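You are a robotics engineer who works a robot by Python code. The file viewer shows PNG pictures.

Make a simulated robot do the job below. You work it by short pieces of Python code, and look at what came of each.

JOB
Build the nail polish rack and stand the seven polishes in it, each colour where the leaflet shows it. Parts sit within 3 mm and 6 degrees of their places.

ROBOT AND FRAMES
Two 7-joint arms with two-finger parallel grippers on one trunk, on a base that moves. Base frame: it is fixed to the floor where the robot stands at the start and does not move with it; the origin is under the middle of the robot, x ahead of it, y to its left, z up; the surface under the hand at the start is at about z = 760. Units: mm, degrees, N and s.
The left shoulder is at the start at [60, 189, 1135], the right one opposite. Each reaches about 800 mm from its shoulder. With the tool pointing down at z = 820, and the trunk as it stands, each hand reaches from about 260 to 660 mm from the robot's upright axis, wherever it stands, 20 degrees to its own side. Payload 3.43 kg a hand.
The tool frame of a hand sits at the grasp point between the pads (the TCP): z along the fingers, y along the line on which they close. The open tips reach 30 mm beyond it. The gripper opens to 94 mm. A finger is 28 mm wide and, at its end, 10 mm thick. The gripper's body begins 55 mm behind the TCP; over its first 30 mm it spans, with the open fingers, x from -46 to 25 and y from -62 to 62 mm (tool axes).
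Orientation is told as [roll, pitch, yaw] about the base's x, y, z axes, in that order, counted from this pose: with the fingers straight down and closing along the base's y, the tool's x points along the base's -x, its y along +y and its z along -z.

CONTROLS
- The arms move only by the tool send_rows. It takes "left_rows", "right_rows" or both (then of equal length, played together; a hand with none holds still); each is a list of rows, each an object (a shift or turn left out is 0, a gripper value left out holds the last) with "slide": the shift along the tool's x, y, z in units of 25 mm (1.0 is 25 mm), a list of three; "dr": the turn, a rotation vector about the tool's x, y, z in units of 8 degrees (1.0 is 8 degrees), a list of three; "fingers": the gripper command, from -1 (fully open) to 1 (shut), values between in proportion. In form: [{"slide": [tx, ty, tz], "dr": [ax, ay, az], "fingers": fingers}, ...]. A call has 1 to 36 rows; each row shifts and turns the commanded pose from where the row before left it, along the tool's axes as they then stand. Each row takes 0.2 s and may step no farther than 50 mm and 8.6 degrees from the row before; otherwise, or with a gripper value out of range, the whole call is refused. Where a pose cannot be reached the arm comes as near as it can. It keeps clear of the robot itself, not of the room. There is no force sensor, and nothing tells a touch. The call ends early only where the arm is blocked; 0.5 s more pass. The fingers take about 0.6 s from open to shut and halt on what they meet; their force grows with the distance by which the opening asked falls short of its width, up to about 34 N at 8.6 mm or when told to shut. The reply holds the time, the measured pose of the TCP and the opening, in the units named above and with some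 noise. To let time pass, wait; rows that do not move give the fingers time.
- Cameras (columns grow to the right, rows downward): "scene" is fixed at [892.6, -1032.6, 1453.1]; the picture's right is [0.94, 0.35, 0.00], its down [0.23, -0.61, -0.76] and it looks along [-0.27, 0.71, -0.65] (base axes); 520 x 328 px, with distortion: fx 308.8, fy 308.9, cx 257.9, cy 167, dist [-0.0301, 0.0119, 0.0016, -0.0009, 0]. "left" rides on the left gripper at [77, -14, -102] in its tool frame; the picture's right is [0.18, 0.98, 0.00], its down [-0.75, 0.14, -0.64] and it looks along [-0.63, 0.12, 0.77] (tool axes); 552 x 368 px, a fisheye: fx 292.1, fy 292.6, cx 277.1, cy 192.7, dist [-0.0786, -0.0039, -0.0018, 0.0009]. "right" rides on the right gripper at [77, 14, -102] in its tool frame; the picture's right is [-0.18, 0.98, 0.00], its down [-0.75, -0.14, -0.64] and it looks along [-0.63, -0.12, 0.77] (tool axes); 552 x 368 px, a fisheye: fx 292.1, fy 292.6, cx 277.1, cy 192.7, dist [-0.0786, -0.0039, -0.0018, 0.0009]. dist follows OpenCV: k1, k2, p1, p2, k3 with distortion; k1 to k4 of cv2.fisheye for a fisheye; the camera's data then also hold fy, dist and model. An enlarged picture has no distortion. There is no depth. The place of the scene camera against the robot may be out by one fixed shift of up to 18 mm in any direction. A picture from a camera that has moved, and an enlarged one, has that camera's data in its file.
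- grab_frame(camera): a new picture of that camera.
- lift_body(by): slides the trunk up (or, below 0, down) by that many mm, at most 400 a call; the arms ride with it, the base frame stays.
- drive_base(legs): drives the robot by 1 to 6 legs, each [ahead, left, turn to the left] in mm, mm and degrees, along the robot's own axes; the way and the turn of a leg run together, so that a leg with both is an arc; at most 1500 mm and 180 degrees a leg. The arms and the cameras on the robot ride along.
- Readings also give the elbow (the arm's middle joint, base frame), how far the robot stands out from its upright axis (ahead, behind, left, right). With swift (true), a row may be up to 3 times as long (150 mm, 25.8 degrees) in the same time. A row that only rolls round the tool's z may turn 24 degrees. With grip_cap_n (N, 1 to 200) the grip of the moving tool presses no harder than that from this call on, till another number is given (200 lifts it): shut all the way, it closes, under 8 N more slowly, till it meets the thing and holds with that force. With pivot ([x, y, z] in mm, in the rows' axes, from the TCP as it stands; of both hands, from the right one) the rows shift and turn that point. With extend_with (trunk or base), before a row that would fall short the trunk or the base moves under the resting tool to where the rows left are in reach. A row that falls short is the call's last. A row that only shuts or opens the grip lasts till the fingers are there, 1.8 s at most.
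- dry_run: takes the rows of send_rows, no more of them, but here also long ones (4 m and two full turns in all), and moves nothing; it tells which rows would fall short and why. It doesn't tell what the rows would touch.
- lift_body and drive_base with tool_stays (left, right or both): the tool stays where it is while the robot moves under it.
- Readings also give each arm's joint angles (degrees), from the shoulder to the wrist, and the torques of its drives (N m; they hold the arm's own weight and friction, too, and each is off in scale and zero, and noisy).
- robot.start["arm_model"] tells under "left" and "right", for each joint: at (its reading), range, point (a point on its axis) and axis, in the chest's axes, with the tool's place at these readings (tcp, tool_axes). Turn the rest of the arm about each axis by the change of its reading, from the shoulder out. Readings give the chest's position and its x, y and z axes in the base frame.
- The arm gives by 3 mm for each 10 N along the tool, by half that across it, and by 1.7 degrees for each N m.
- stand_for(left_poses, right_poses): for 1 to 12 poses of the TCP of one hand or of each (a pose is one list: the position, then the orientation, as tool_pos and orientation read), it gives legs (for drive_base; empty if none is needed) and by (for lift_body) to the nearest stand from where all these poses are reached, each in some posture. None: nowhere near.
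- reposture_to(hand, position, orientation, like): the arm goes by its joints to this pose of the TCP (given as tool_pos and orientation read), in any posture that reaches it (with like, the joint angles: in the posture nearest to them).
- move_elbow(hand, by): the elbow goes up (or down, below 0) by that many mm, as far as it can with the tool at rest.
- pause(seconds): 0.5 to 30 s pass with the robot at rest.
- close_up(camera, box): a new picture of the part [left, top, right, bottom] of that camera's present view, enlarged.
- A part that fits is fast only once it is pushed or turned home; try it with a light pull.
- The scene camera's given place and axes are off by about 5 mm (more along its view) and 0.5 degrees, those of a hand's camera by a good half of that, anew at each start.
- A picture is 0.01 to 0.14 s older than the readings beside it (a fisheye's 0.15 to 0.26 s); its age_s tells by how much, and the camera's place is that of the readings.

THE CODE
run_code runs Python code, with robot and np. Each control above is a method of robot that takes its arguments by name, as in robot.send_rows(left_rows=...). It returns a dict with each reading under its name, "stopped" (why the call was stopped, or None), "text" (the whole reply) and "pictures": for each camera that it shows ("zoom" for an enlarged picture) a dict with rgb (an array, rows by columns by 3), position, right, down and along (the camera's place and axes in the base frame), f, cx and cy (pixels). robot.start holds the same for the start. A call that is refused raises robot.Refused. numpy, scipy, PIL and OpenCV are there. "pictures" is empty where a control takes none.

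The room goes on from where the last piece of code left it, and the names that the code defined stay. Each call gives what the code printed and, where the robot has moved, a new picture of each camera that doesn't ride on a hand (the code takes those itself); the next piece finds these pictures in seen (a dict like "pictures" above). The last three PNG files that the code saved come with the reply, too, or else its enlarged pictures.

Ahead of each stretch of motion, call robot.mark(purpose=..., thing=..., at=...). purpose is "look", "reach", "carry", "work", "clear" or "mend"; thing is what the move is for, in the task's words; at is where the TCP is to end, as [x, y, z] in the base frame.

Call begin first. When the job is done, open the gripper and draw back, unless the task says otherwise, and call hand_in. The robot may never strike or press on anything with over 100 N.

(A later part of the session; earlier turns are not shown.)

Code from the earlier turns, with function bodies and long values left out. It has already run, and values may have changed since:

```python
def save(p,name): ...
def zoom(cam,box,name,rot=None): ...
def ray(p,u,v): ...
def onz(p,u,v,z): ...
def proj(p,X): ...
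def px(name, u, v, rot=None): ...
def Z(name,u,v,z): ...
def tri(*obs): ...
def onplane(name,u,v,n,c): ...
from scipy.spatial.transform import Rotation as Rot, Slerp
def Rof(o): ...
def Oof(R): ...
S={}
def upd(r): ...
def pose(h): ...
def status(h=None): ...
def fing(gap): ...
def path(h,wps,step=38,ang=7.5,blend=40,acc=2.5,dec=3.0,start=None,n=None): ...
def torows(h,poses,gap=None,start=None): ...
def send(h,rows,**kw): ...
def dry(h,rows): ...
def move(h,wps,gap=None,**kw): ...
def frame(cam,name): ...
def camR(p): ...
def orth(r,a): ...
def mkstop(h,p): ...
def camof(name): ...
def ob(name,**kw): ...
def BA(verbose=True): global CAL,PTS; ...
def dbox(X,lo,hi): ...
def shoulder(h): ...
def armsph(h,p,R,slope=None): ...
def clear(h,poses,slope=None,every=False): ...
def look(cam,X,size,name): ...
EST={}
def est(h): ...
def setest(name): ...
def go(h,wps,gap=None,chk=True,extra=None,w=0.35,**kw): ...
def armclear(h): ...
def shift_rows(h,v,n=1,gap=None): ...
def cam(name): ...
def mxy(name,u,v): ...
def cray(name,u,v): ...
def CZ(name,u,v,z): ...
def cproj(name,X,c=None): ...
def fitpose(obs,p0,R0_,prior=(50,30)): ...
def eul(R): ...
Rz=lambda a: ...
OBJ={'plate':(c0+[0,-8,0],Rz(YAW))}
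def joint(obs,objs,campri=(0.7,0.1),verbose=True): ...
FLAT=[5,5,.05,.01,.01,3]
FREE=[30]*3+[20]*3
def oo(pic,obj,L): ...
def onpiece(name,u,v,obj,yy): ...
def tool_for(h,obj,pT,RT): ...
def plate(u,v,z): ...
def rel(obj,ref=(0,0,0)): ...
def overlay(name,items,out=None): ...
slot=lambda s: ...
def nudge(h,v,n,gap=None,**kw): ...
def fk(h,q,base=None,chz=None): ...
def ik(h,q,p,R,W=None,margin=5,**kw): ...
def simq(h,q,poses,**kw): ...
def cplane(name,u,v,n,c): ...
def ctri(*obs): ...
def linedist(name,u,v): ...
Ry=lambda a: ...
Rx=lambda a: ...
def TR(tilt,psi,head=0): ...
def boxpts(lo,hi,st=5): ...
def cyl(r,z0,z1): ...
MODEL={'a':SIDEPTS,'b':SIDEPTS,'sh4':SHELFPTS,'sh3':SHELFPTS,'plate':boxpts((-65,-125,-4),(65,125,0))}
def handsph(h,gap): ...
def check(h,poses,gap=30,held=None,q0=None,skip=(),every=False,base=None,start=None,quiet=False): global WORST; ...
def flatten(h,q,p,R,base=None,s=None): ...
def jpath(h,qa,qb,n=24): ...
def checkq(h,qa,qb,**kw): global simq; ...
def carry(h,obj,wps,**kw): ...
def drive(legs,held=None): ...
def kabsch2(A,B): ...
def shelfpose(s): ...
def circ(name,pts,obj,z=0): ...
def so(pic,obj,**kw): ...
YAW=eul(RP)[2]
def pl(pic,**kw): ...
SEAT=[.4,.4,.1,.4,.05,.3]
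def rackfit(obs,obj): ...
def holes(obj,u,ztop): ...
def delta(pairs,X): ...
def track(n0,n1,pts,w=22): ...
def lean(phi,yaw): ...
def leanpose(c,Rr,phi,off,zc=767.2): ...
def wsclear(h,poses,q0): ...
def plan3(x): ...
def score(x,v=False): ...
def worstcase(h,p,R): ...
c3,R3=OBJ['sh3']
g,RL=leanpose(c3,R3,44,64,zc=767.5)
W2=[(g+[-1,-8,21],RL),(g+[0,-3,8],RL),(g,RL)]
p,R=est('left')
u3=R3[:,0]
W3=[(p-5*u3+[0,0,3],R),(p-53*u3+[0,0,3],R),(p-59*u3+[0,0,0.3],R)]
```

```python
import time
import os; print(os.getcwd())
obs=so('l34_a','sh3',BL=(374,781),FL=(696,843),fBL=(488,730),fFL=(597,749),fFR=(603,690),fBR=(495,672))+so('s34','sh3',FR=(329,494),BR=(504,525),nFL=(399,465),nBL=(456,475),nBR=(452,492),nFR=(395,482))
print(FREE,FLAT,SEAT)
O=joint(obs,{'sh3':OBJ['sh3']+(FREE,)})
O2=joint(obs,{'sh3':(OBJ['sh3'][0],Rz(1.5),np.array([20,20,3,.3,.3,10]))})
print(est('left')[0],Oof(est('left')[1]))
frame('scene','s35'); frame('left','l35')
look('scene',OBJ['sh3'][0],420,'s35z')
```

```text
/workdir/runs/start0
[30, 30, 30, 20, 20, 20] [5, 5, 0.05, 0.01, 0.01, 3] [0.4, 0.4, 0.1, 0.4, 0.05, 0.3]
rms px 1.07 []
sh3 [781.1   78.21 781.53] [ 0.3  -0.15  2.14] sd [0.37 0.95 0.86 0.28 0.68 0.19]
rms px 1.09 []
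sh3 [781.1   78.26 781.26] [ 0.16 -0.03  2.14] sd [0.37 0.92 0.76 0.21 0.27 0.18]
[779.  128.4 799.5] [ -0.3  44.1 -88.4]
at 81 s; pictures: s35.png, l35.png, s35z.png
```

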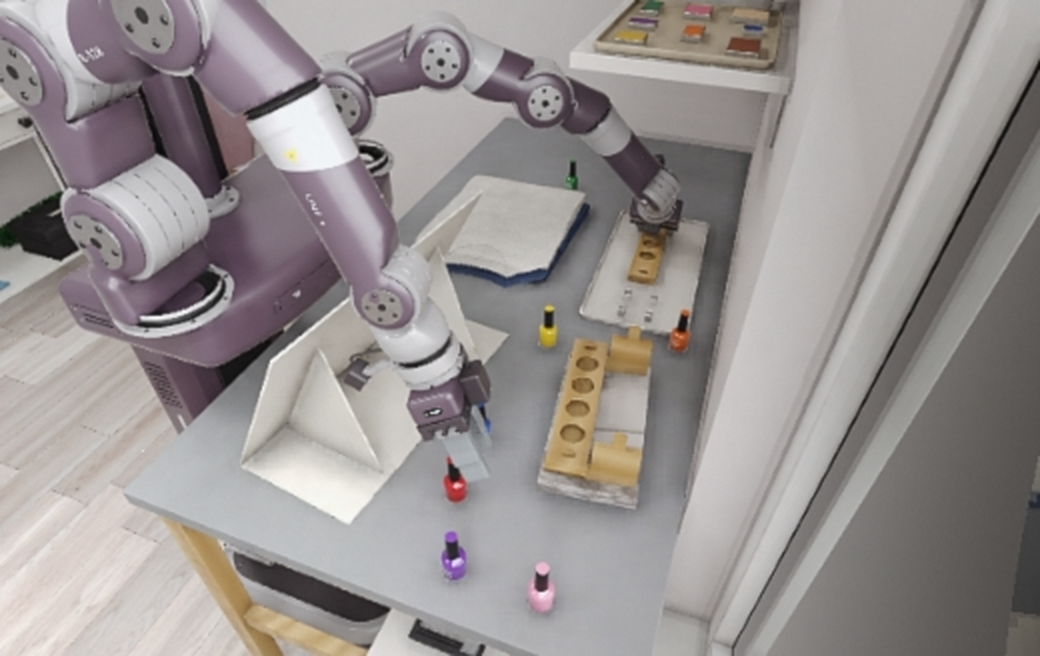

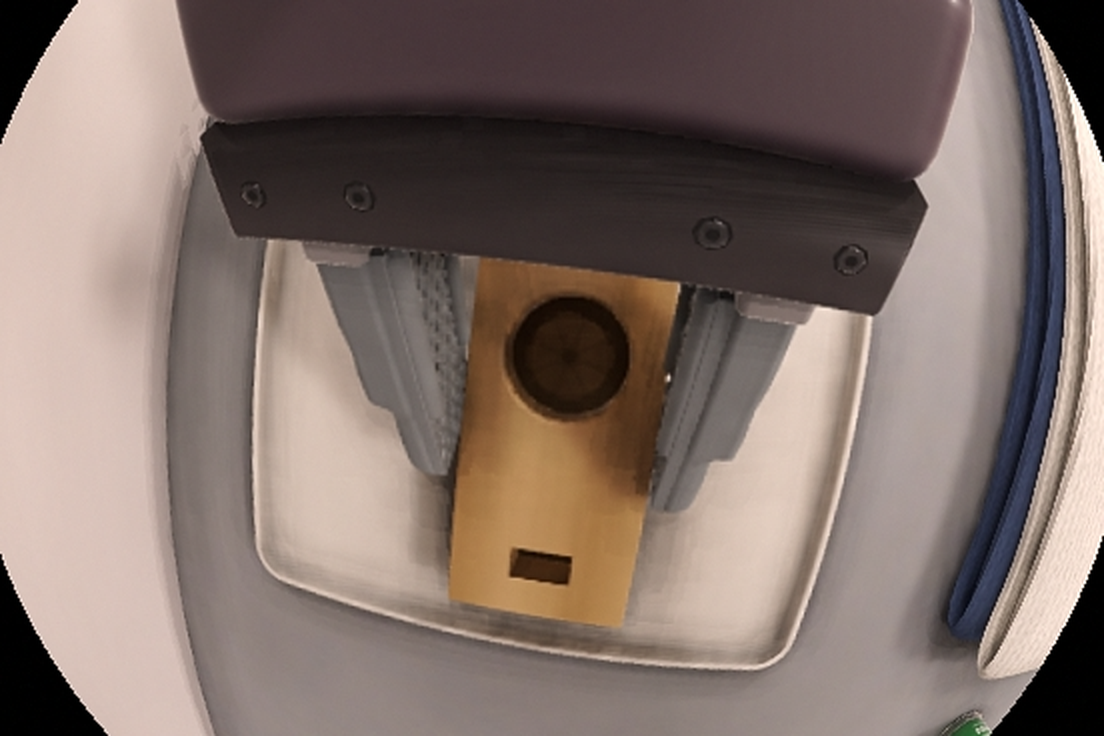

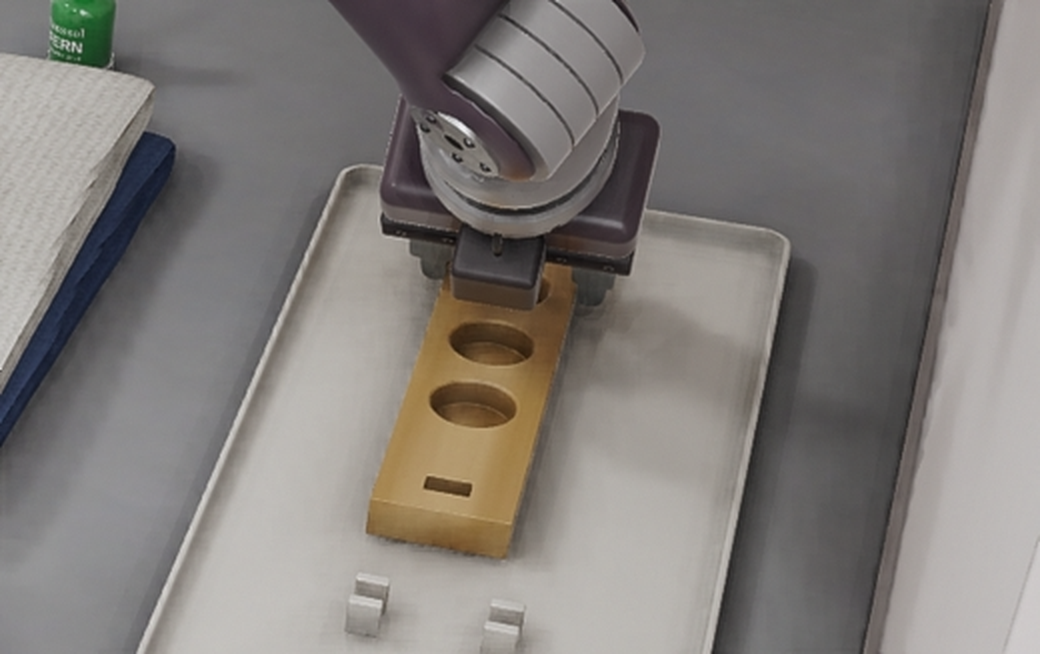

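```python
OBJ['sh3']=(np.array([781.1,78.3,780.4]),Rz(2.1))
c3=OBJ['sh3'][0]; G3=c3+[0,0,17.3]; RG3=lean(0,2.1)
p0,R0_=est('left')
sl=Slerp([0,1],Rot.from_matrix([R0_,RG3]))
wps=[]
for t in np.linspace(0,1,7)[1:]:
    R=sl(t).as_matrix(); p=p0+(G3-p0)*t**1.6
    wps.append((p,R))
ps=path('left',wps,start=(p0,R0_),ang=7)
for p,R in ps:
    tips=np.array([p+R@np.array([x,0,30]) for x in(-14,14)]); print(p,Oof(R),'tip z',tips[:,2].round(1))
q=check('left',ps,gap=62,skip=('sh3','tray'),every=True)
rows=torows('left',ps,62,start=(p0,R0_)); print(dry('left',rows))
print(MODEL['tray'].min(0),MODEL['tray'].max(0))
```

```text
[779.1 127.9 799.4] [ -0.3  42.9 -88.4] tip z [767.9 787. ]
[779.1 126.5 799.4] [ -0.3  39.3 -88.3] tip z [767.3 785. ]
[779.3 122.8 799.3] [ -0.2  33.2 -88.2] tip z [766.5 781.8]
[779.5 117.3 799.1] [ -0.1  27.2 -88.1] tip z [766.  778.8]
[779.8 110.5 798.8] [ -0.1  21.2 -88.1] tip z [765.8 775.9]
[780.1 102.6 798.6] [ -0.1  15.1 -88. ] tip z [765.9 773.2]
[780.5  93.5 798.2] [ -0.    9.1 -88. ] tip z [766.4 770.8]
[780.8  85.2 797.9] [ -0.    4.  -87.9] tip z [767. 769.]
[781.   80.  797.8] [ -0.    1.  -87.9] tip z [767.5 768. ]
[781.1  78.3 797.7] [  0.    0.  -87.9] tip z [767.7 767.7]
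0 [779.1 127.9 799.4] q [ 28.  71.  31.  36. -65.  43. -66.] err 0.1 slope 47 {}
1 [779.1 126.5 799.4] q [ 29.  70.  29.  37. -60.  41. -71.] err 0.0 slope 46 {}
2 [779.3 122.8 799.3] q [ 30.  71.  25.  40. -50.  39. -80.] err 0.0 slope 45 {}
3 [779.5 117.3 799.1] q [ 31.  71.  21.  42. -40.  39. -90.] err 0.0 slope 44 {'wallshelf': 27}
4 [779.8 110.5 798.8] q [ 32.  73.  17.  43. -29.  40. -99.] err 0.0 slope 43 {'wallshelf': 26}
5 [780.1 102.6 798.6] q [  34.   74.   14.   43.  -19.   42. -108.] err 0.0 slope 41 {'wallshelf': 27}
6 [780.5  93.5 798.2] q [  35.   76.   12.   41.  -11.   46. -116.] err 0.0 slope 39 {'wallshelf': 30}
7 [780.8  85.2 797.9] q [  36.   79.    7.   42.   -4.   50. -121.] err 0.1 slope 38 {}
8 [781.   80.  797.8] q [  36.   89.  -13.   53.   -1.   51. -123.] err 0.1 slope 39 {'wallshelf': 29}
9 [781.1  78.3 797.7] q [  36.   88.  -12.   52.   -0.   52. -124.] err 0.1 slope 38 {'wallshelf': 30}
rows 10 max err 0.1 end q [  36.   88.  -12.   52.   -0.   52. -124.] slope 38 | near: {'wallshelf': (26, 4)}
every row is in reach
[ 707. -185.  764.] [893. 215. 778.]
at 81 s; pictures: scene
```

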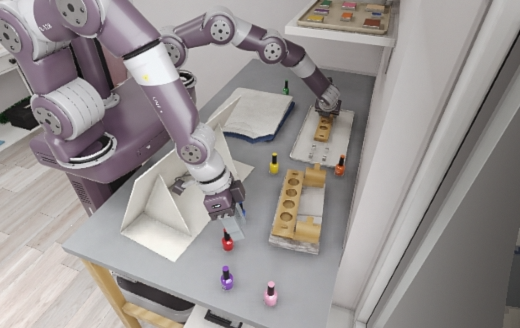

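```python
G3=c3+Rz(2.1)@np.array([0,-3,17.6]); RG3=lean(2,2.1)
sl=Slerp([0,1],Rot.from_matrix([R0_,RG3]))
wps=[]
for t in np.linspace(0,1,7)[1:]:
    R=sl(t).as_matrix(); p=p0+(G3-p0)*t**1.6+[0,0,4.5*np.sin(np.pi*t)]
    wps.append((p,R))
ps=path('left',wps,start=(p0,R0_),ang=7)
print([round(float(min((p+R@np.array([x,0,30]))[2] for x in(-14,14))),1) for p,R in ps])
q=check('left',ps,gap=64,skip=('sh3','tray'),every=True)
if WORST['wallshelf'][0]>=20:
    rows=[{'fingers':fing(64)}]+torows('left',ps,64,start=(p0,R0_))+[{}]
    print(dry('left',rows))
    robot.mark(purpose='reach',thing='upper shelf',at=[float(x) for x in G3])
    r=send('left',rows); EST['left']=ps[-1]; status('left')
    look('left',c3+Rz(2.1)@np.array([0,60,0]),200,'l36_a'); look('scene',c3,300,'s36')
```

```text
[768.3, 768.9, 769.8, 770.2, 770.0, 769.2, 768.3, 767.7, 767.5]
0 [779.1 127.8 799.9] q [ 28.  71.  31.  36. -65.  42. -66.] err 0.1 slope 47 {}
1 [779.1 126.  801.1] q [ 29.  70.  28.  38. -59.  41. -72.] err 0.0 slope 46 {}
2 [779.3 120.9 802.7] q [ 30.  70.  24.  41. -48.  39. -82.] err 0.0 slope 45 {'wallshelf': 27}
3 [779.6 113.6 803.3] q [ 31.  71.  20.  43. -37.  39. -92.] err 0.0 slope 44 {'wallshelf': 24}
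4 [780.  104.5 802.9] q [  33.   72.   17.   44.  -25.   41. -103.] err 0.0 slope 42 {'wallshelf': 22}
5 [780.5  93.8 801.5] q [  34.   74.   14.   43.  -15.   44. -112.] err 0.0 slope 41 {'wallshelf': 24}
6 [780.9  83.8 799.7] q [  35.   75.   12.   42.   -7.   47. -118.] err 0.1 slope 39 {'wallshelf': 27}
7 [781.1  77.4 798.4] q [  35.   77.   11.   41.   -3.   50. -121.] err 0.0 slope 38 {}
8 [781.2  75.3 798. ] q [  35.   79.    6.   44.   -2.   50. -122.] err 0.2 slope 39 {'wallshelf': 29}
rows 9 max err 0.2 end q [  35.   79.    6.   44.   -2.   50. -122.] slope 39 | near: {'wallshelf': (22, 4)}
every row is in reach
t 83.4 stopped None base [276.2, -440.5, 0.2] chest [277.8, -442.6, 1132.4]
left [782.1, 73.5, 799.4] [-0.3, 1.8, -88.1] gap 64.5 q [35.8, 76.5, 10.3, 41.1, -2.0, 51.1, -122.7] elbow [588.6, -68.4, 1142.0] tau [1.64, -23.49, -9.44, -4.7, 0.08, -0.03, 0.26]
at 83 s; pictures: scene, l36_a.png, s36.png
```

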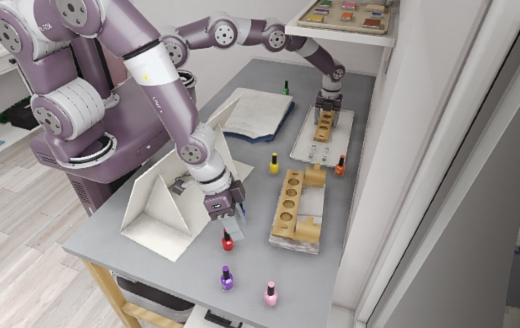

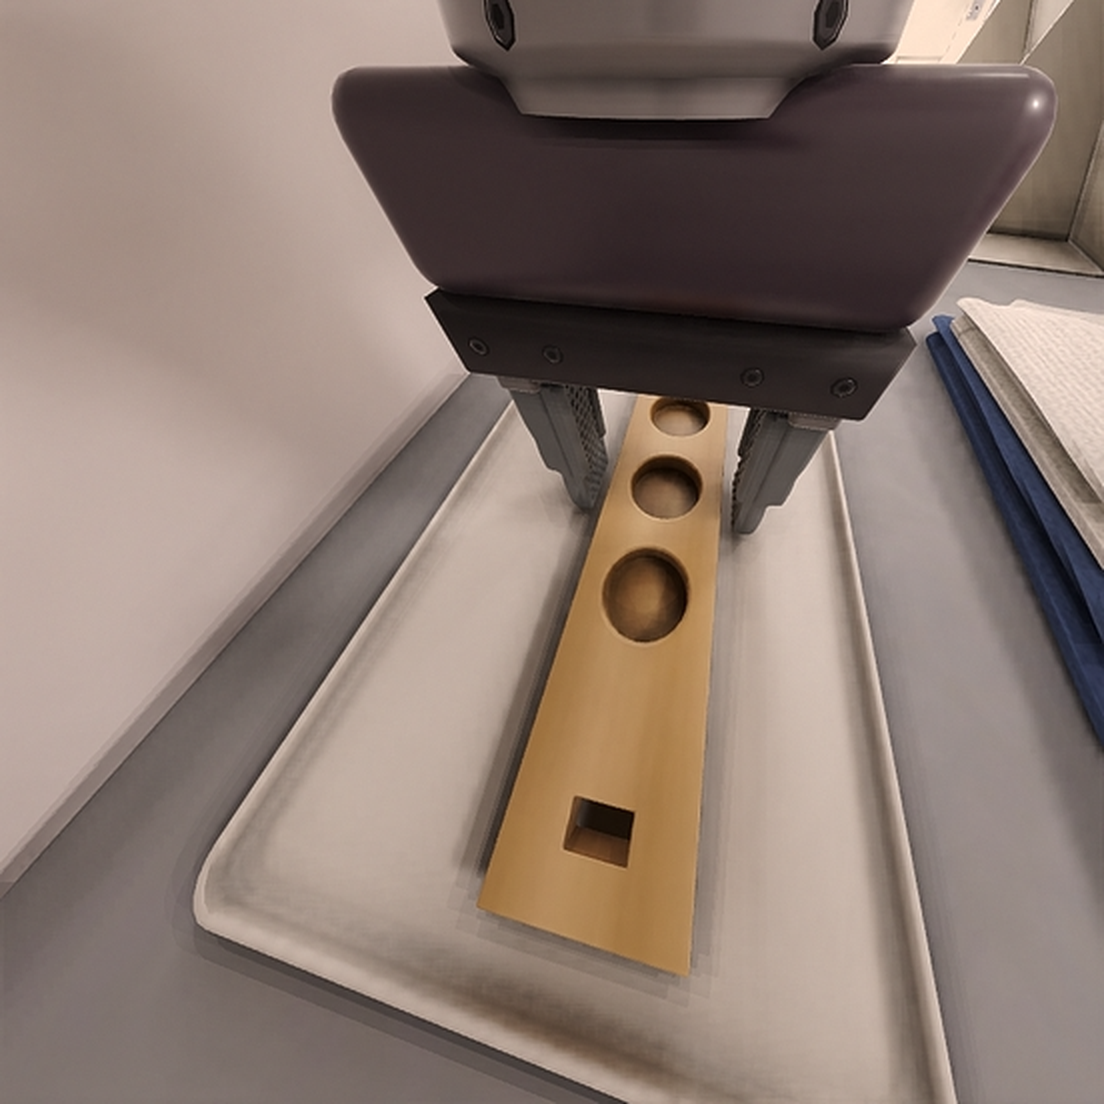

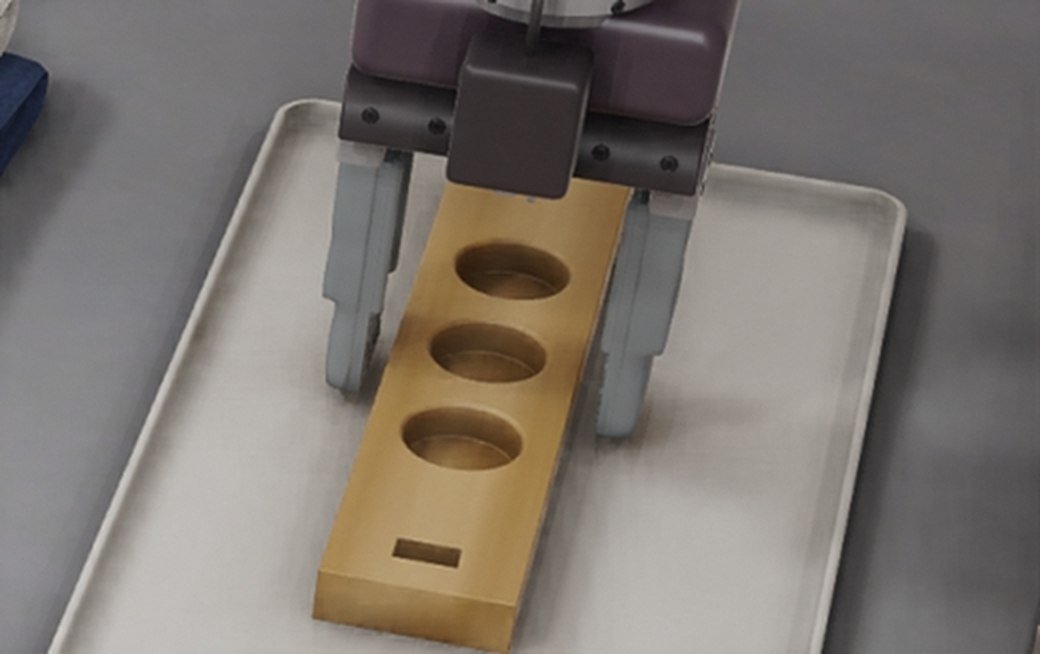

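```python
obs=so('l36_a','sh3',BL=(477,906),FL=(690,976),fBL=(563,848),fFL=(628,867),fFR=(634,812),fBR=(574,796))+so('s36','sh3',FR=(317,570),BR=(516,604),nFL=(396,538),nBL=(461,548),nBR=(458,569),nFR=(392,558))
O=joint(obs,{'sh3':OBJ['sh3']+([10,10,.5,.1,.1,5],)}); OBJ.update(O); setest('l36_a')
p,R=est('left'); print(p,Oof(R),'shelf centre in tool',R.T@(OBJ['sh3'][0]-p))
pc,Rc=est('left')
dv=R@np.array([0,(R.T@(OBJ['sh3'][0]-p))[1],0])+[0,0,(OBJ['sh3'][0][2]+17.5)-p[2]]
print('dv',dv)
if np.linalg.norm(dv)<4:
    robot.mark(purpose='reach',thing='upper shelf',at=[float(x) for x in p+dv])
    rows=shift_rows('left',dv,1); rows[0]['fingers']=1.0
    r=send('left',rows+[{'fingers':1.0}]*3); status('left')
    robot.mark(purpose='carry',thing='upper shelf',at=[float(x) for x in est('left')[0]+[0,0,12]])
    r=send('left',shift_rows('left',[0,0,12],2)+[{}]); status('left')
    OBJ['sh3']=(OBJ['sh3'][0]+[0,0,12],OBJ['sh3'][1])
    look('left',OBJ['sh3'][0]+Rz(2.1)@np.array([0,60,0]),170,'l37_a'); look('scene',OBJ['sh3'][0]+[0,-20,0],300,'s37')
```

```text
rms px 1.15 []
sh3 [780.79  76.69 780.38] [-0.05 -0.01  2.31] sd [0.39 0.62 0.4  0.1  0.1  0.19]
[782.2  74.9 799.8] [ -0.2   1.8 -88. ] shelf centre in tool [ 1.2 -1.2 19.5]
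dv [-1.2 -0.  -1.9]
t 84.3 stopped None base [276.2, -440.5, 0.2] chest [277.6, -442.6, 1132.5]
left [779.4, 75.6, 796.8] [0.2, 2.1, -88.0] gap 51.4 q [35.8, 75.9, 11.0, 41.8, -2.0, 49.9, -122.6] elbow [587.1, -69.9, 1147.0] tau [-0.18, -21.4, -8.51, -4.16, 0.2, -0.07, 0.3]
t 85.1 stopped None base [276.2, -440.5, 0.2] chest [277.7, -442.6, 1132.4]
left [779.5, 74.1, 808.0] [0.2, 2.1, -88.0] gap 51.4 q [35.8, 73.7, 11.5, 43.4, -2.0, 50.0, -122.6] elbow [589.3, -68.5, 1154.6] tau [1.43, -24.17, -10.26, -5.11, -0.05, -0.03, 0.24]
at 85 s; pictures: scene, l37_a.png, s37.png
```

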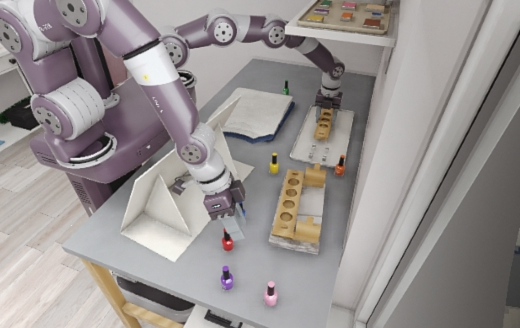

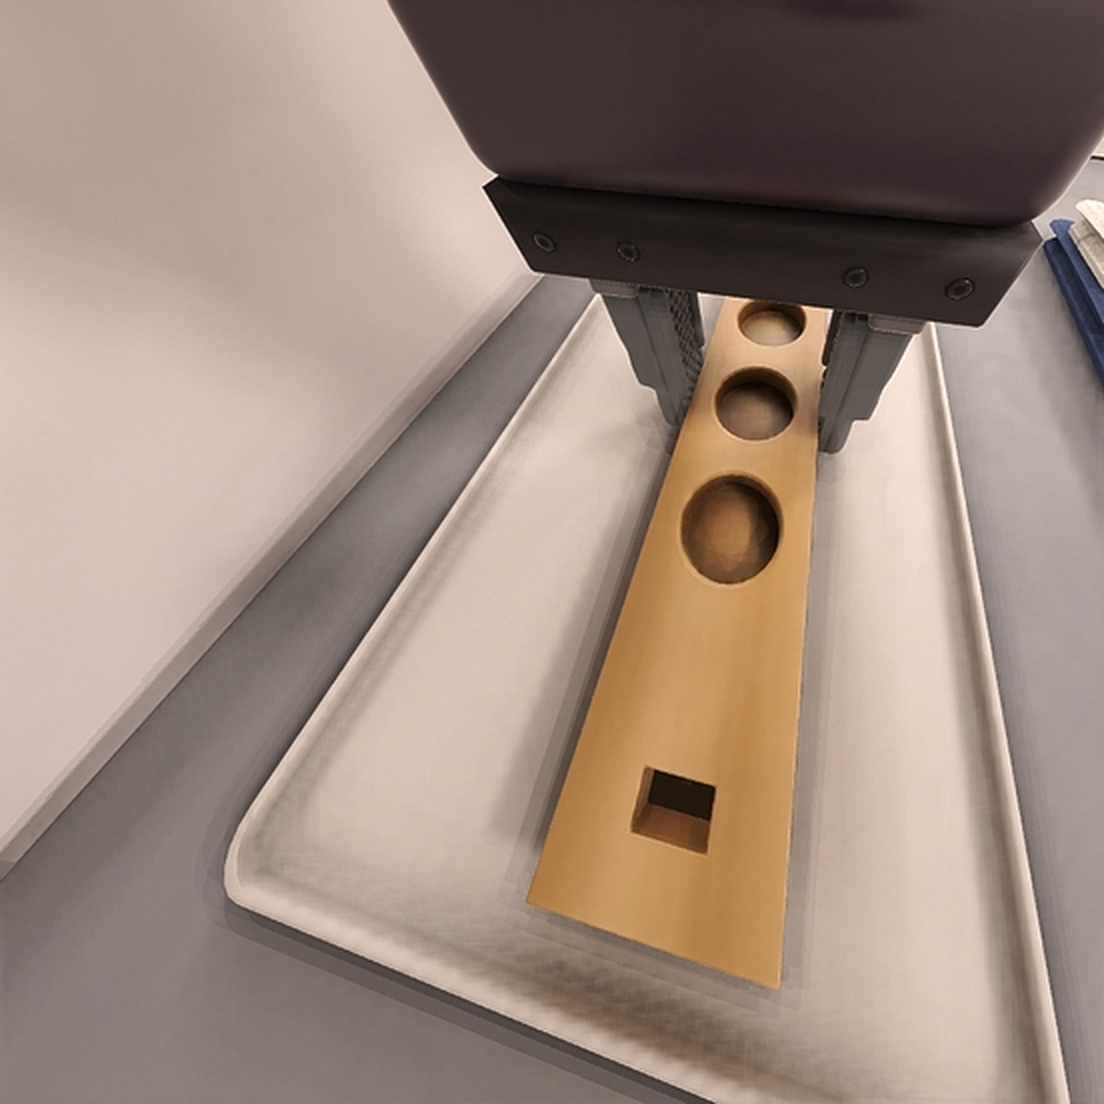

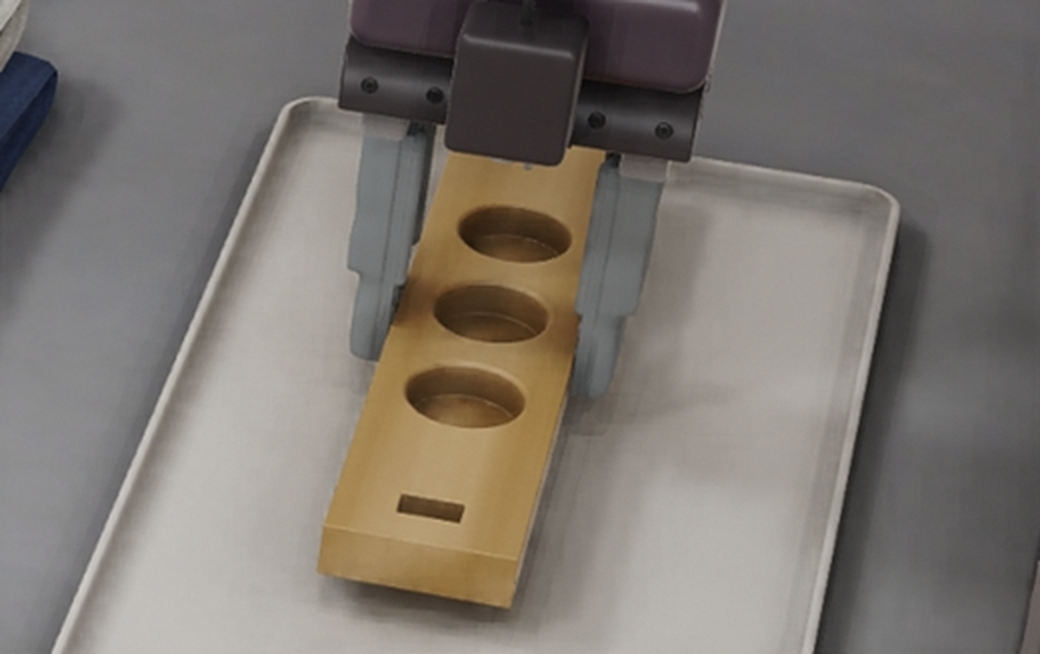

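```python
obs=so('l37_a','sh3',BL=(527,901),FL=(781,990),fBL=(630,829),fFL=(708,854),fFR=(715,785),fBR=(645,765))+so('s37','sh3',FR=(323,527),BR=(520,560),nFL=(401,493),nBL=(465,504),nBR=(461,523),nFR=(397,513))
O=joint(obs,{'sh3':OBJ['sh3']+(FREE,)}); OBJ.update(O); setest('l37_a')
p,R=est('left'); print(p,Oof(R),'shelf centre in tool',R.T@(OBJ['sh3'][0]-p))
RP=OBJ['plate'][1]
H,RH=tool_for('left','sh3',plate(30.9,0,91+16+5),RP); print(H,Oof(RH))
wps=[(p+[-28,-20,19],TR(7,-93,35)),([686,-25,856],TR(9,-90,28)),([662,-115,894],TR(6,-86,12)),([668,-280,905],TR(6,YAW-90,-8)),([720,-385,928],RH),(H+[-15,0,12],RH),(H,RH)]
ps=path('left',wps,start=(p,R))
q=check('left',ps,gap=52,held='sh3',every=True)
print(dry('left',torows('left',ps,start=(p,R))))
```

```text
rms px 1.3 []
sh3 [779.86  77.61 791.51] [ 0.55 -0.19  2.34] sd [0.38 0.82 0.78 0.3  0.7  0.2 ]
[780.4  74.2 808.4] [  0.2   2.  -88. ] shelf centre in tool [ 2.9 -0.5 17. ]
[ 834.  -418.4  912.5] [  0.    1.5 -82.9]
0 [775.1  70.4 812. ] q [  35.   70.   14.   47.   -2.   46. -123.] err 0.0 slope 41 {'wallshelf': 18, 'held-table': 13}
1 [759.2  58.4 822.4] q [  36.   60.   21.   57.   -1.   36. -127.] err 0.0 slope 48 {'wallshelf': 9, 'tray': 25, 'held-table': 20, 'held-tray': 26}
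2 [734.9  33.1 834.8] q [  35.   49.   28.   69.    1.   27. -128.] err 0.0 slope 56 {'wallshelf': 11, 'tray': 28, 'held-tray': 22}
3 [711.7   5.6 844.9] q [  34.   41.   32.   78.    2.   21. -127.] err 0.0 slope 61 {'wallshelf': 17}
4 [691.4 -23.6 855.9] q [  33.   33.   36.   86.    2.   15. -125.] err 0.2 slope 66 {'wallshelf': 26, 'clothes': 26}
5 [677.9 -55.8 869. ] q [  30.   28.   38.   92.    3.   14. -122.] err 0.0 slope 68 {'wallshelf': 28}
6 [669.1 -89.3 882.9] q [  26.   23.   39.   97.    4.   14. -117.] err 0.0 slope 69 {'wallshelf': 28}
7 [ 664.  -124.9  892.8] q [  21.   19.   39.  101.    4.   14. -111.] err 0.0 slope 70 {'wallshelf': 28, 'held-yellow': 28}
8 [ 663.7 -161.9  897.1] q [  15.   17.   40.  104.    4.   13. -104.] err 0.0 slope 71 {'wallshelf': 26, 'held-yellow': 29}
9 [ 665.1 -199.1  899.6] q [  9.  16.  40. 106.   3.  13. -97.] err 0.1 slope 71 {'wallshelf': 24}
10 [ 666.4 -236.3  902.1] q [  3.  16.  39. 107.   2.  13. -89.] err 0.1 slope 72 {'wallshelf': 23}
11 [ 670.7 -273.2  905.5] q [ -4.  16.  38. 106.   2.  14. -81.] err 0.2 slope 71 {}
12 [ 682.1 -308.2  911.2] q [-10.  18.  36. 103.  -2.  19. -71.] err 0.0 slope 67 {}
13 [ 698.2 -341.1  918.4] q [-15.  22.  33.  97.  -3.  26. -66.] err 0.1 slope 62 {}
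14 [ 717.7 -372.1  924.6] q [-18.  27.  29.  90.  -2.  34. -63.] err 0.1 slope 57 {}
15 [ 747.7 -393.7  926.8] q [-20.  34.  25.  82.  -2.  40. -62.] err 0.1 slope 51 {}
16 [ 782.8 -406.2  925.8] q [-20.  41.  21.  73.  -2.  46. -62.] err 0.3 slope 45 {'held-a': 24, 'held-b': 24}
17 [ 812.4 -415.4  923.2] q [-20.  53.   7.  71.  -2.  49. -62.] err 0.0 slope 41 {'held-a': 16, 'held-b': 16}
18 [ 829.1 -418.4  916.4] q [-19.  64.  -8.  73.  -2.  51. -63.] err 0.1 slope 39 {'held-a': 9, 'held-b': 9}
19 [ 834.  -418.4  912.5] q [-19.  67. -12.  74.  -2.  52. -63.] err 0.1 slope 39 {'held-a': 5, 'held-b': 5}
rows 20 max err 0.3 end q [-19.  67. -12.  74.  -2.  52. -63.] slope 39 | near: {'wallshelf': (9, 1), 'yellow': (42, 11), 'clothes': (26, 4), 'tray': (25, 1), 'held-table': (13, 0), 'held-a': (5, 19), 'held-b': (5, 19), 'held-yellow': (28, 7), 'held-clothes': (32, 5), 'held-tray': (22, 2)}
every row is in reach
at 85 s; pictures: scene
```

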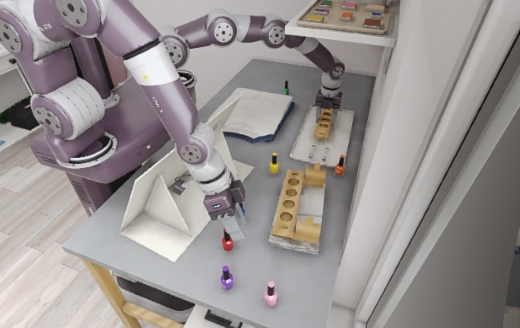

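```python
def mk(x):
    return [(p+[x[0],x[1],x[2]],TR(x[3],-92,35)),([x[4],x[5],x[6]],TR(x[7],-90,28)),([x[8],-115,x[9]],TR(x[10],-86,12)),([668,-280,903],TR(6,YAW-90,-8)),([720,-385,928],RH),(H+[-15,0,12],RH),(H,RH)]
def score(x):
    ps=path('left',mk(x),start=(p,R)); check('left',ps[:12],gap=52,held='sh3',quiet=True,skip=('purple','pink','red','blue','green','b'))
    W=WORST; return min(W['wallshelf'][0]-2,W['clothes'][0]+2,W['held-clothes'][0]+2,W['held-yellow'][0]+2,W['held-tray'][0]+8,W['tray'][0]+8,W['yellow'][0]),dict(W)
x=np.array([-28,-20,19,7,686,-25,856,9,662,894,6.]); best,Wb=score(x); rng=np.random.default_rng(0); t0=time.time()
sg=np.array([6,6,3,2,6,8,4,2,4,3,2.])
n=0
while time.time()-t0<40:
    y=x+rng.normal(size=11)*sg*(rng.random(11)<.5); y[[3,7,10]]=np.clip(y[[3,7,10]],0,14); s,W=score(y); n+=1
    if s>=best: x,best,Wb=y,s,W
print(n,best,x,{k:v for k,v in Wb.items() if v[0]<45})
ps=path('left',mk(x),start=(p,R)); q=check('left',ps,gap=52,held='sh3',every=True)
```

```text
47 16 [-25.9  -6.4   1.4  13.1 706.  -31.7 850.9  11.6 662.  902.6   6.8] {'wallshelf': (18, 1), 'yellow': (42, 11), 'clothes': (35, 5), 'tray': (13, 2), 'held-table': (2, 2), 'held-yellow': (33, 8), 'held-clothes': (41, 6), 'held-tray': (8, 3)}
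0 [777.4  73.4 808.5] q [  35.   72.   13.   46.   -2.   47. -123.] err 0.0 slope 41 {'wallshelf': 21, 'held-table': 9}
1 [768.3  71.2 809. ] q [  36.   65.   19.   53.   -1.   36. -125.] err 0.0 slope 47 {'wallshelf': 18, 'tray': 25, 'held-table': 4}
2 [750.5  55.9 814.8] q [  36.   54.   28.   65.    1.   21. -129.] err 0.0 slope 56 {'wallshelf': 20, 'tray': 13, 'held-table': 2, 'held-tray': 18}
3 [733.8  25.4 827.3] q [  35.   46.   32.   73.    2.   17. -128.] err 0.2 slope 60 {'wallshelf': 18, 'tray': 18, 'held-table': 16, 'held-tray': 8}
4 [718.7  -5.7 840.3] q [  33.   39.   35.   80.    2.   14. -125.] err 0.1 slope 64 {'wallshelf': 19, 'held-tray': 23}
5 [703.5 -36.1 854.9] q [  30.   33.   37.   87.    3.   12. -123.] err 0.0 slope 67 {'wallshelf': 21}
6 [688.3 -65.3 871.8] q [  28.   27.   38.   93.    3.   13. -119.] err 0.0 slope 68 {'wallshelf': 24}
7 [673.5 -94.4 889.1] q [  25.   22.   39.   98.    4.   14. -116.] err 0.0 slope 69 {'wallshelf': 27}
8 [ 664.6 -128.3  900.3] q [  21.   18.   39.  102.    5.   14. -111.] err 0.0 slope 69 {'wallshelf': 28}
9 [ 663.8 -165.1  902.7] q [  15.   16.   39.  105.    4.   13. -104.] err 0.1 slope 70 {'wallshelf': 27}
10 [ 665.2 -202.   902.8] q [  9.  15.  39. 106.   3.  13. -96.] err 0.1 slope 71 {'wallshelf': 24}
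11 [ 666.5 -239.   902.9] q [  2.  15.  39. 107.   2.  12. -88.] err 0.1 slope 72 {'wallshelf': 24}
12 [ 671.2 -275.5  904.7] q [ -4.  16.  38. 106.   2.  14. -80.] err 0.1 slope 71 {}
13 [ 683.  -310.1  910.2] q [-10.  19.  36. 102.  -2.  19. -71.] err 0.0 slope 67 {}
14 [ 699.  -342.5  917.9] q [-15.  22.  33.  97.  -3.  26. -66.] err 0.1 slope 62 {}
15 [ 718.5 -373.   924.5] q [-19.  27.  29.  90.  -2.  34. -62.] err 0.1 slope 56 {}
16 [ 748.5 -394.1  926.8] q [-20.  34.  25.  82.  -2.  40. -62.] err 0.1 slope 51 {}
17 [ 783.3 -406.3  925.7] q [-20.  41.  21.  73.  -2.  46. -62.] err 0.3 slope 45 {'held-a': 24, 'held-b': 23}
18 [ 812.6 -415.5  923.1] q [-20.  53.   7.  71.  -2.  50. -62.] err 0.0 slope 41 {'held-a': 16, 'held-b': 16}
19 [ 829.2 -418.4  916.3] q [-19.  64.  -7.  73.  -2.  51. -63.] err 0.1 slope 39 {'held-a': 9, 'held-b': 9}
20 [ 834.  -418.4  912.5] q [-19.  67. -12.  74.  -2.  52. -63.] err 0.1 slope 39 {'held-a': 5, 'held-b': 5}
rows 21 max err 0.3 end q [-19.  67. -12.  74.  -2.  52. -63.] slope 39 | near: {'wallshelf': (18, 1), 'yellow': (41, 12), 'clothes': (35, 5), 'tray': (13, 2), 'held-table': (2, 2), 'held-a': (5, 20), 'held-b': (5, 20), 'held-yellow': (33, 8), 'held-clothes': (41, 6), 'held-tray': (8, 3)}
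at 85 s; pictures: none, as the robot has not moved
```

```python
def RR(t,l,yaw=0): return Rz(yaw)@Ry(-t)@Rx(l)@R
def mk(x):
    return [(p+[x[0],x[1],x[2]],RR(x[3],x[11])),([x[4],x[5],x[6]],RR(x[7],x[12])),([x[8],-115,x[9]],RR(x[10],0,2)),([668,-280,903],TR(6,YAW-90,-8)),([720,-385,928],RH),(H+[-15,0,12],RH),(H,RH)]
def score(x):
    ps=path('left',mk(x),start=(p,R)); check('left',ps[:9],gap=52,held='sh3',quiet=True,skip=('purple','pink','red','blue','green','b','a','sh4','plate','orange'))
    W=WORST; return min(W['wallshelf'][0],W['clothes'][0]+4,W['held-clothes'][0]+4,W['held-yellow'][0]+4,W['held-tray'][0]+10,W['tray'][0]+10,W['yellow'][0],W['held-table'][0]+13),dict(W)
x=np.array([-32,-8,9,10,690,0,845,13,662,894,8.,0,1]); best,Wb=score(x); print(best,Wb); t0=time.time()
sg=np.array([6,6,3,2,6,8,4,2,4,3,2.,1,1]); n=0
while time.time()-t0<45:
    y=x+rng.normal(size=13)*sg*(rng.random(13)<.4); y[[3,7,10]]=np.clip(y[[3,7,10]],0,15); s,W=score(y); n+=1
    if s>=best: x,best,Wb=y,s,W
print(n,best,x,{k:v for k,v in Wb.items() if v[0]<45})
ps=path('left',mk(x),start=(p,R)); q=check('left',ps,gap=52,held='sh3',every=True)
```

```text
19 {'wallshelf': (19, 1), 'wall': (112, 0), 'yellow': (114, 8), 'clothes': (23, 5), 'tray': (15, 2), 'leaflet': (103, 8), 'held-table': (12, 0), 'held-yellow': (25, 8), 'held-clothes': (24, 5), 'held-tray': (15, 2), 'held-leaflet': (147, 8)}
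133 24 [  0.2  40.8  13.   13.9 688.4  23.5 849.3   6.3 681.5 919.1  15.    0.1   3.7] {'wallshelf': (24, 0), 'clothes': (28, 6), 'tray': (25, 3), 'held-table': (12, 0), 'held-clothes': (33, 6), 'held-tray': (25, 4)}
0 [780.4  78.4 809.7] q [  36.   74.   12.   43.   -1.   49. -123.] err 0.1 slope 39 {'wallshelf': 24, 'held-table': 12}
1 [780.5  91.1 813.7] q [  38.   71.   13.   45.    3.   44. -128.] err 0.0 slope 40 {'wallshelf': 26, 'held-table': 14}
2 [774.3 103.2 821.5] q [  41.   65.   18.   51.   12.   35. -138.] err 0.0 slope 44 {'held-table': 20}
3 [748.   82.7 831.2] q [  41.   56.   24.   61.   10.   29. -137.] err 0.0 slope 51 {'wallshelf': 25, 'tray': 25, 'held-table': 27, 'held-tray': 29}
4 [722.7  57.6 838.9] q [  39.   48.   28.   70.    6.   24. -133.] err 0.3 slope 56 {'wallshelf': 24, 'held-tray': 25}
5 [700.   30.8 847.9] q [  37.   41.   32.   78.    0.   20. -126.] err 0.1 slope 61 {'wallshelf': 25, 'clothes': 29}
6 [687.9  -0.5 861.5] q [  35.   34.   35.   85.    1.   17. -124.] err 0.1 slope 64 {'wallshelf': 28, 'clothes': 28}
7 [685.6 -33.  877.8] q [  32.   28.   37.   91.    7.   13. -126.] err 0.0 slope 66 {}
8 [684.  -65.4 894.1] q [  29.   22.   39.   96.   13.   11. -129.] err 0.0 slope 67 {}
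9 [682.2 -98.5 909.1] q [  25.   15.   42.  100.   21.    9. -131.] err 0.1 slope 67 {}
10 [ 679.9 -134.1  915.8] q [  20.   13.   41.  105.   20.    8. -126.] err 0.0 slope 69 {}
11 [ 677.  -170.3  913.7] q [  14.   17.   33.  111.   13.    6. -111.] err 0.0 slope 72 {'wallshelf': 29}
12 [ 674.  -206.4  910.2] q [  8.  21.  28. 115.   5.   6. -97.] err 0.1 slope 74 {'wallshelf': 24}
13 [ 671.1 -242.5  906.7] q [  1.  22.  27. 115.   1.   8. -86.] err 0.0 slope 74 {'wallshelf': 23}
14 [ 673.1 -278.7  906.1] q [ -5.  23.  26. 114.   1.  11. -79.] err 0.3 slope 73 {}
15 [ 684.3 -312.9  910.9] q [-11.  26.  23. 110.  -2.  17. -70.] err 0.0 slope 69 {}
16 [ 700.1 -344.8  918.4] q [-15.  29.  21. 104.  -3.  24. -65.] err 0.1 slope 64 {}
17 [ 719.9 -374.5  924.8] q [-19.  34.  17.  97.  -3.  32. -62.] err 0.2 slope 58 {}
18 [ 749.8 -394.7  926.8] q [-20.  39.  14.  89.  -2.  38. -61.] err 0.1 slope 52 {}
19 [ 784.2 -406.6  925.7] q [-20.  46.  11.  80.  -2.  44. -62.] err 0.3 slope 47 {'held-a': 23, 'held-b': 23}
20 [ 813.  -415.6  923. ] q [-20.  53.   7.  71.  -2.  50. -62.] err 0.2 slope 41 {'held-a': 16, 'held-b': 16}
21 [ 829.3 -418.4  916.3] q [-19.  64.  -7.  73.  -2.  51. -63.] err 0.1 slope 39 {'held-a': 9, 'held-b': 9}
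22 [ 834.  -418.4  912.5] q [-19.  67. -12.  74.  -2.  52. -63.] err 0.1 slope 39 {'held-a': 5, 'held-b': 5}
rows 23 max err 0.3 end q [-19.  67. -12.  74.  -2.  52. -63.] slope 39 | near: {'wallshelf': (23, 13), 'yellow': (41, 13), 'clothes': (28, 6), 'tray': (25, 3), 'held-table': (12, 0), 'held-a': (5, 22), 'held-b': (5, 22), 'held-yellow': (35, 14), 'held-clothes': (33, 6), 'held-tray': (25, 4)}
at 85 s; pictures: none, as the robot has not moved
```

```python
x=np.array([-32,-4,11,11.5,691,0,847,13,662,896,8.,0,1.5])
ps=path('left',mk(x),start=(p,R)); q=check('left',ps,gap=52,held='sh3')
if WORST['wallshelf'][0]>=17 and WORST['held-tray'][0]>=12 and WORST['tray'][0]>=12:
    robot.mark(purpose='carry',thing='upper shelf',at=[float(v) for v in H])
    carry('left','sh3',mk(x),extra=[{}])
    look('left',plate(30.9,104.75,91),130,'l38_a'); look('scene',plate(30.9,-104.75,91),130,'s38_b'); look('scene',plate(15,0,70),380,'s38')
```

```text
rows 21 max err 0.3 end q [-19.  68. -14.  74.  -2.  52. -63.] slope 39 | near: {'wallshelf': (19, 1), 'yellow': (40, 11), 'clothes': (24, 5), 'tray': (15, 2), 'held-table': (12, 0), 'held-a': (5, 20), 'held-b': (5, 20), 'held-yellow': (27, 8), 'held-clothes': (26, 5), 'held-tray': (16, 2)}
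reading - aim [ 2.31 -1.25 -0.39] [-0.02  0.23  0.2 ] rows 21
t 90.1 stopped None base [276.2, -440.5, 0.2] chest [278.9, -443.6, 1133.1]
left [836.3, -419.6, 912.1] [-0.2, 1.5, -82.7] gap 51.4 q [-18.8, 55.2, 11.6, 60.3, -1.6, 53.6, -63.1] elbow [609.6, -350.4, 1255.0] tau [1.24, -23.4, -9.59, -4.75, -0.03, -0.02, 0.3]
forearm slope 37.1
at 90 s; pictures: scene, l38_a.png, s38_b.png, s38.png
```

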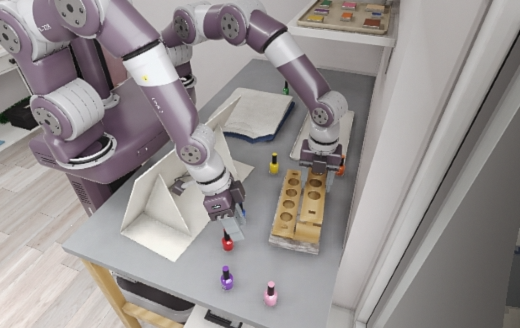

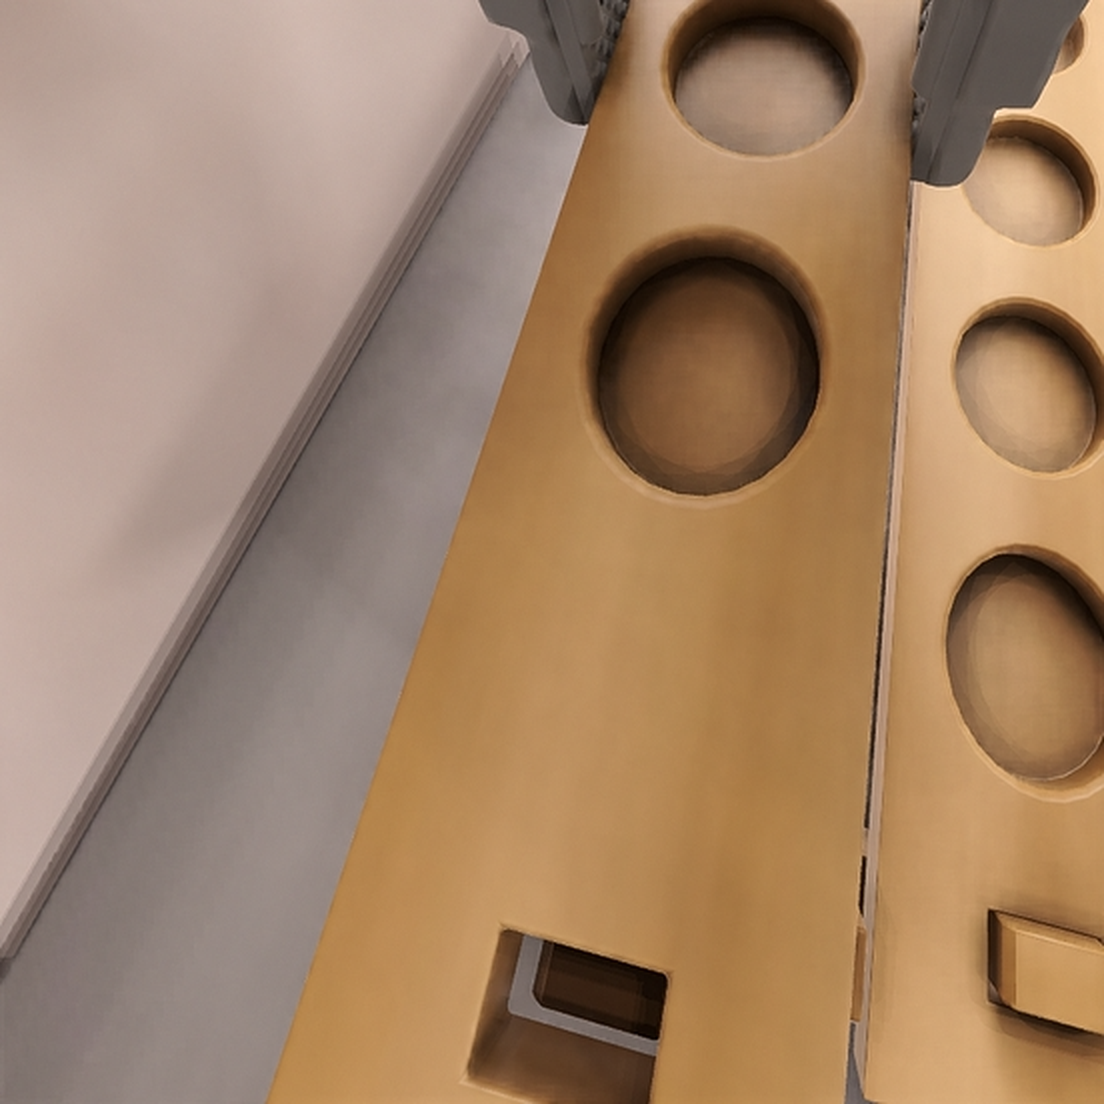

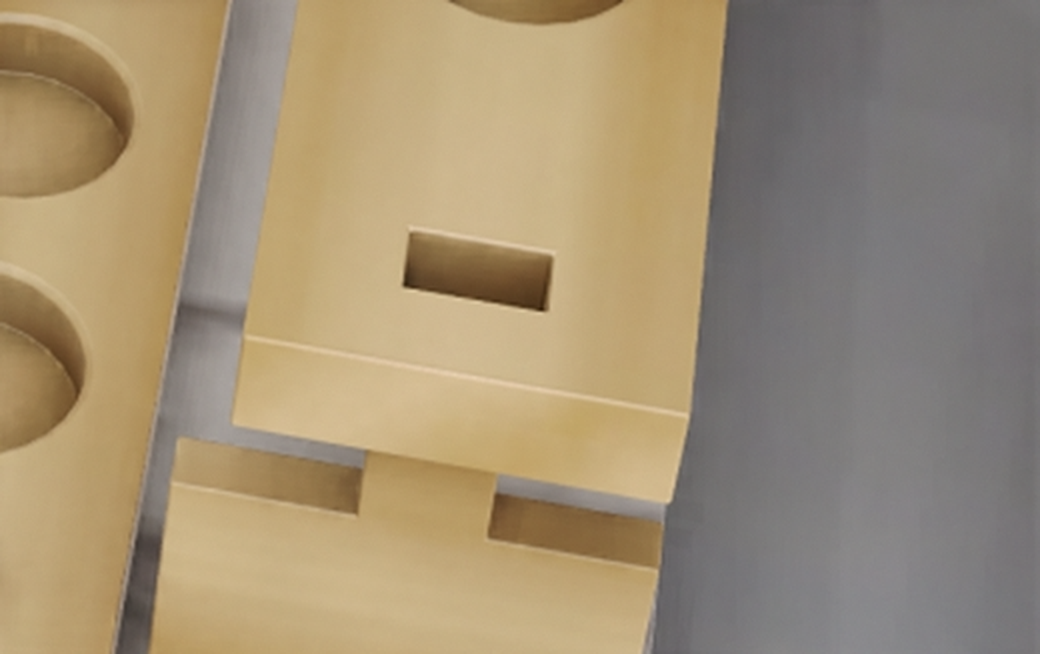

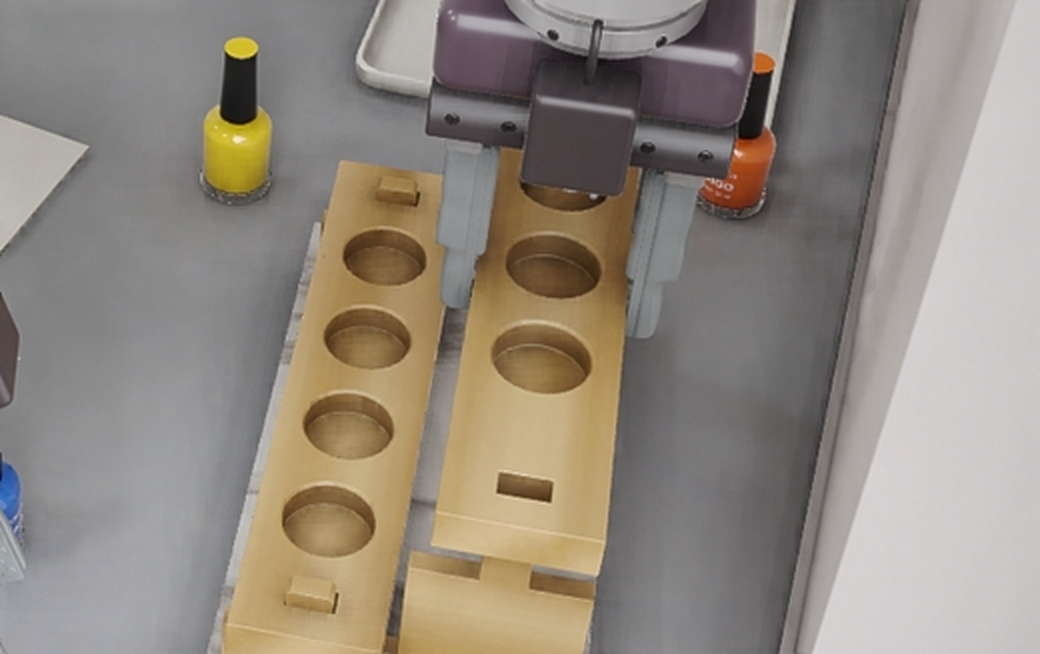

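```python
W=lambda k,m:OBJ[k][0]+OBJ[k][1]@np.array(m,float)
look('left',W('sh3',(-8,104.9,0)),85,'l38_b'); look('right',plate(15,-95,85),110,'r38_a'); look('right',plate(10,60,85),150,'r38_b')
```

```text
at 90 s; pictures: l38_b.png, r38_a.png, r38_b.png
```

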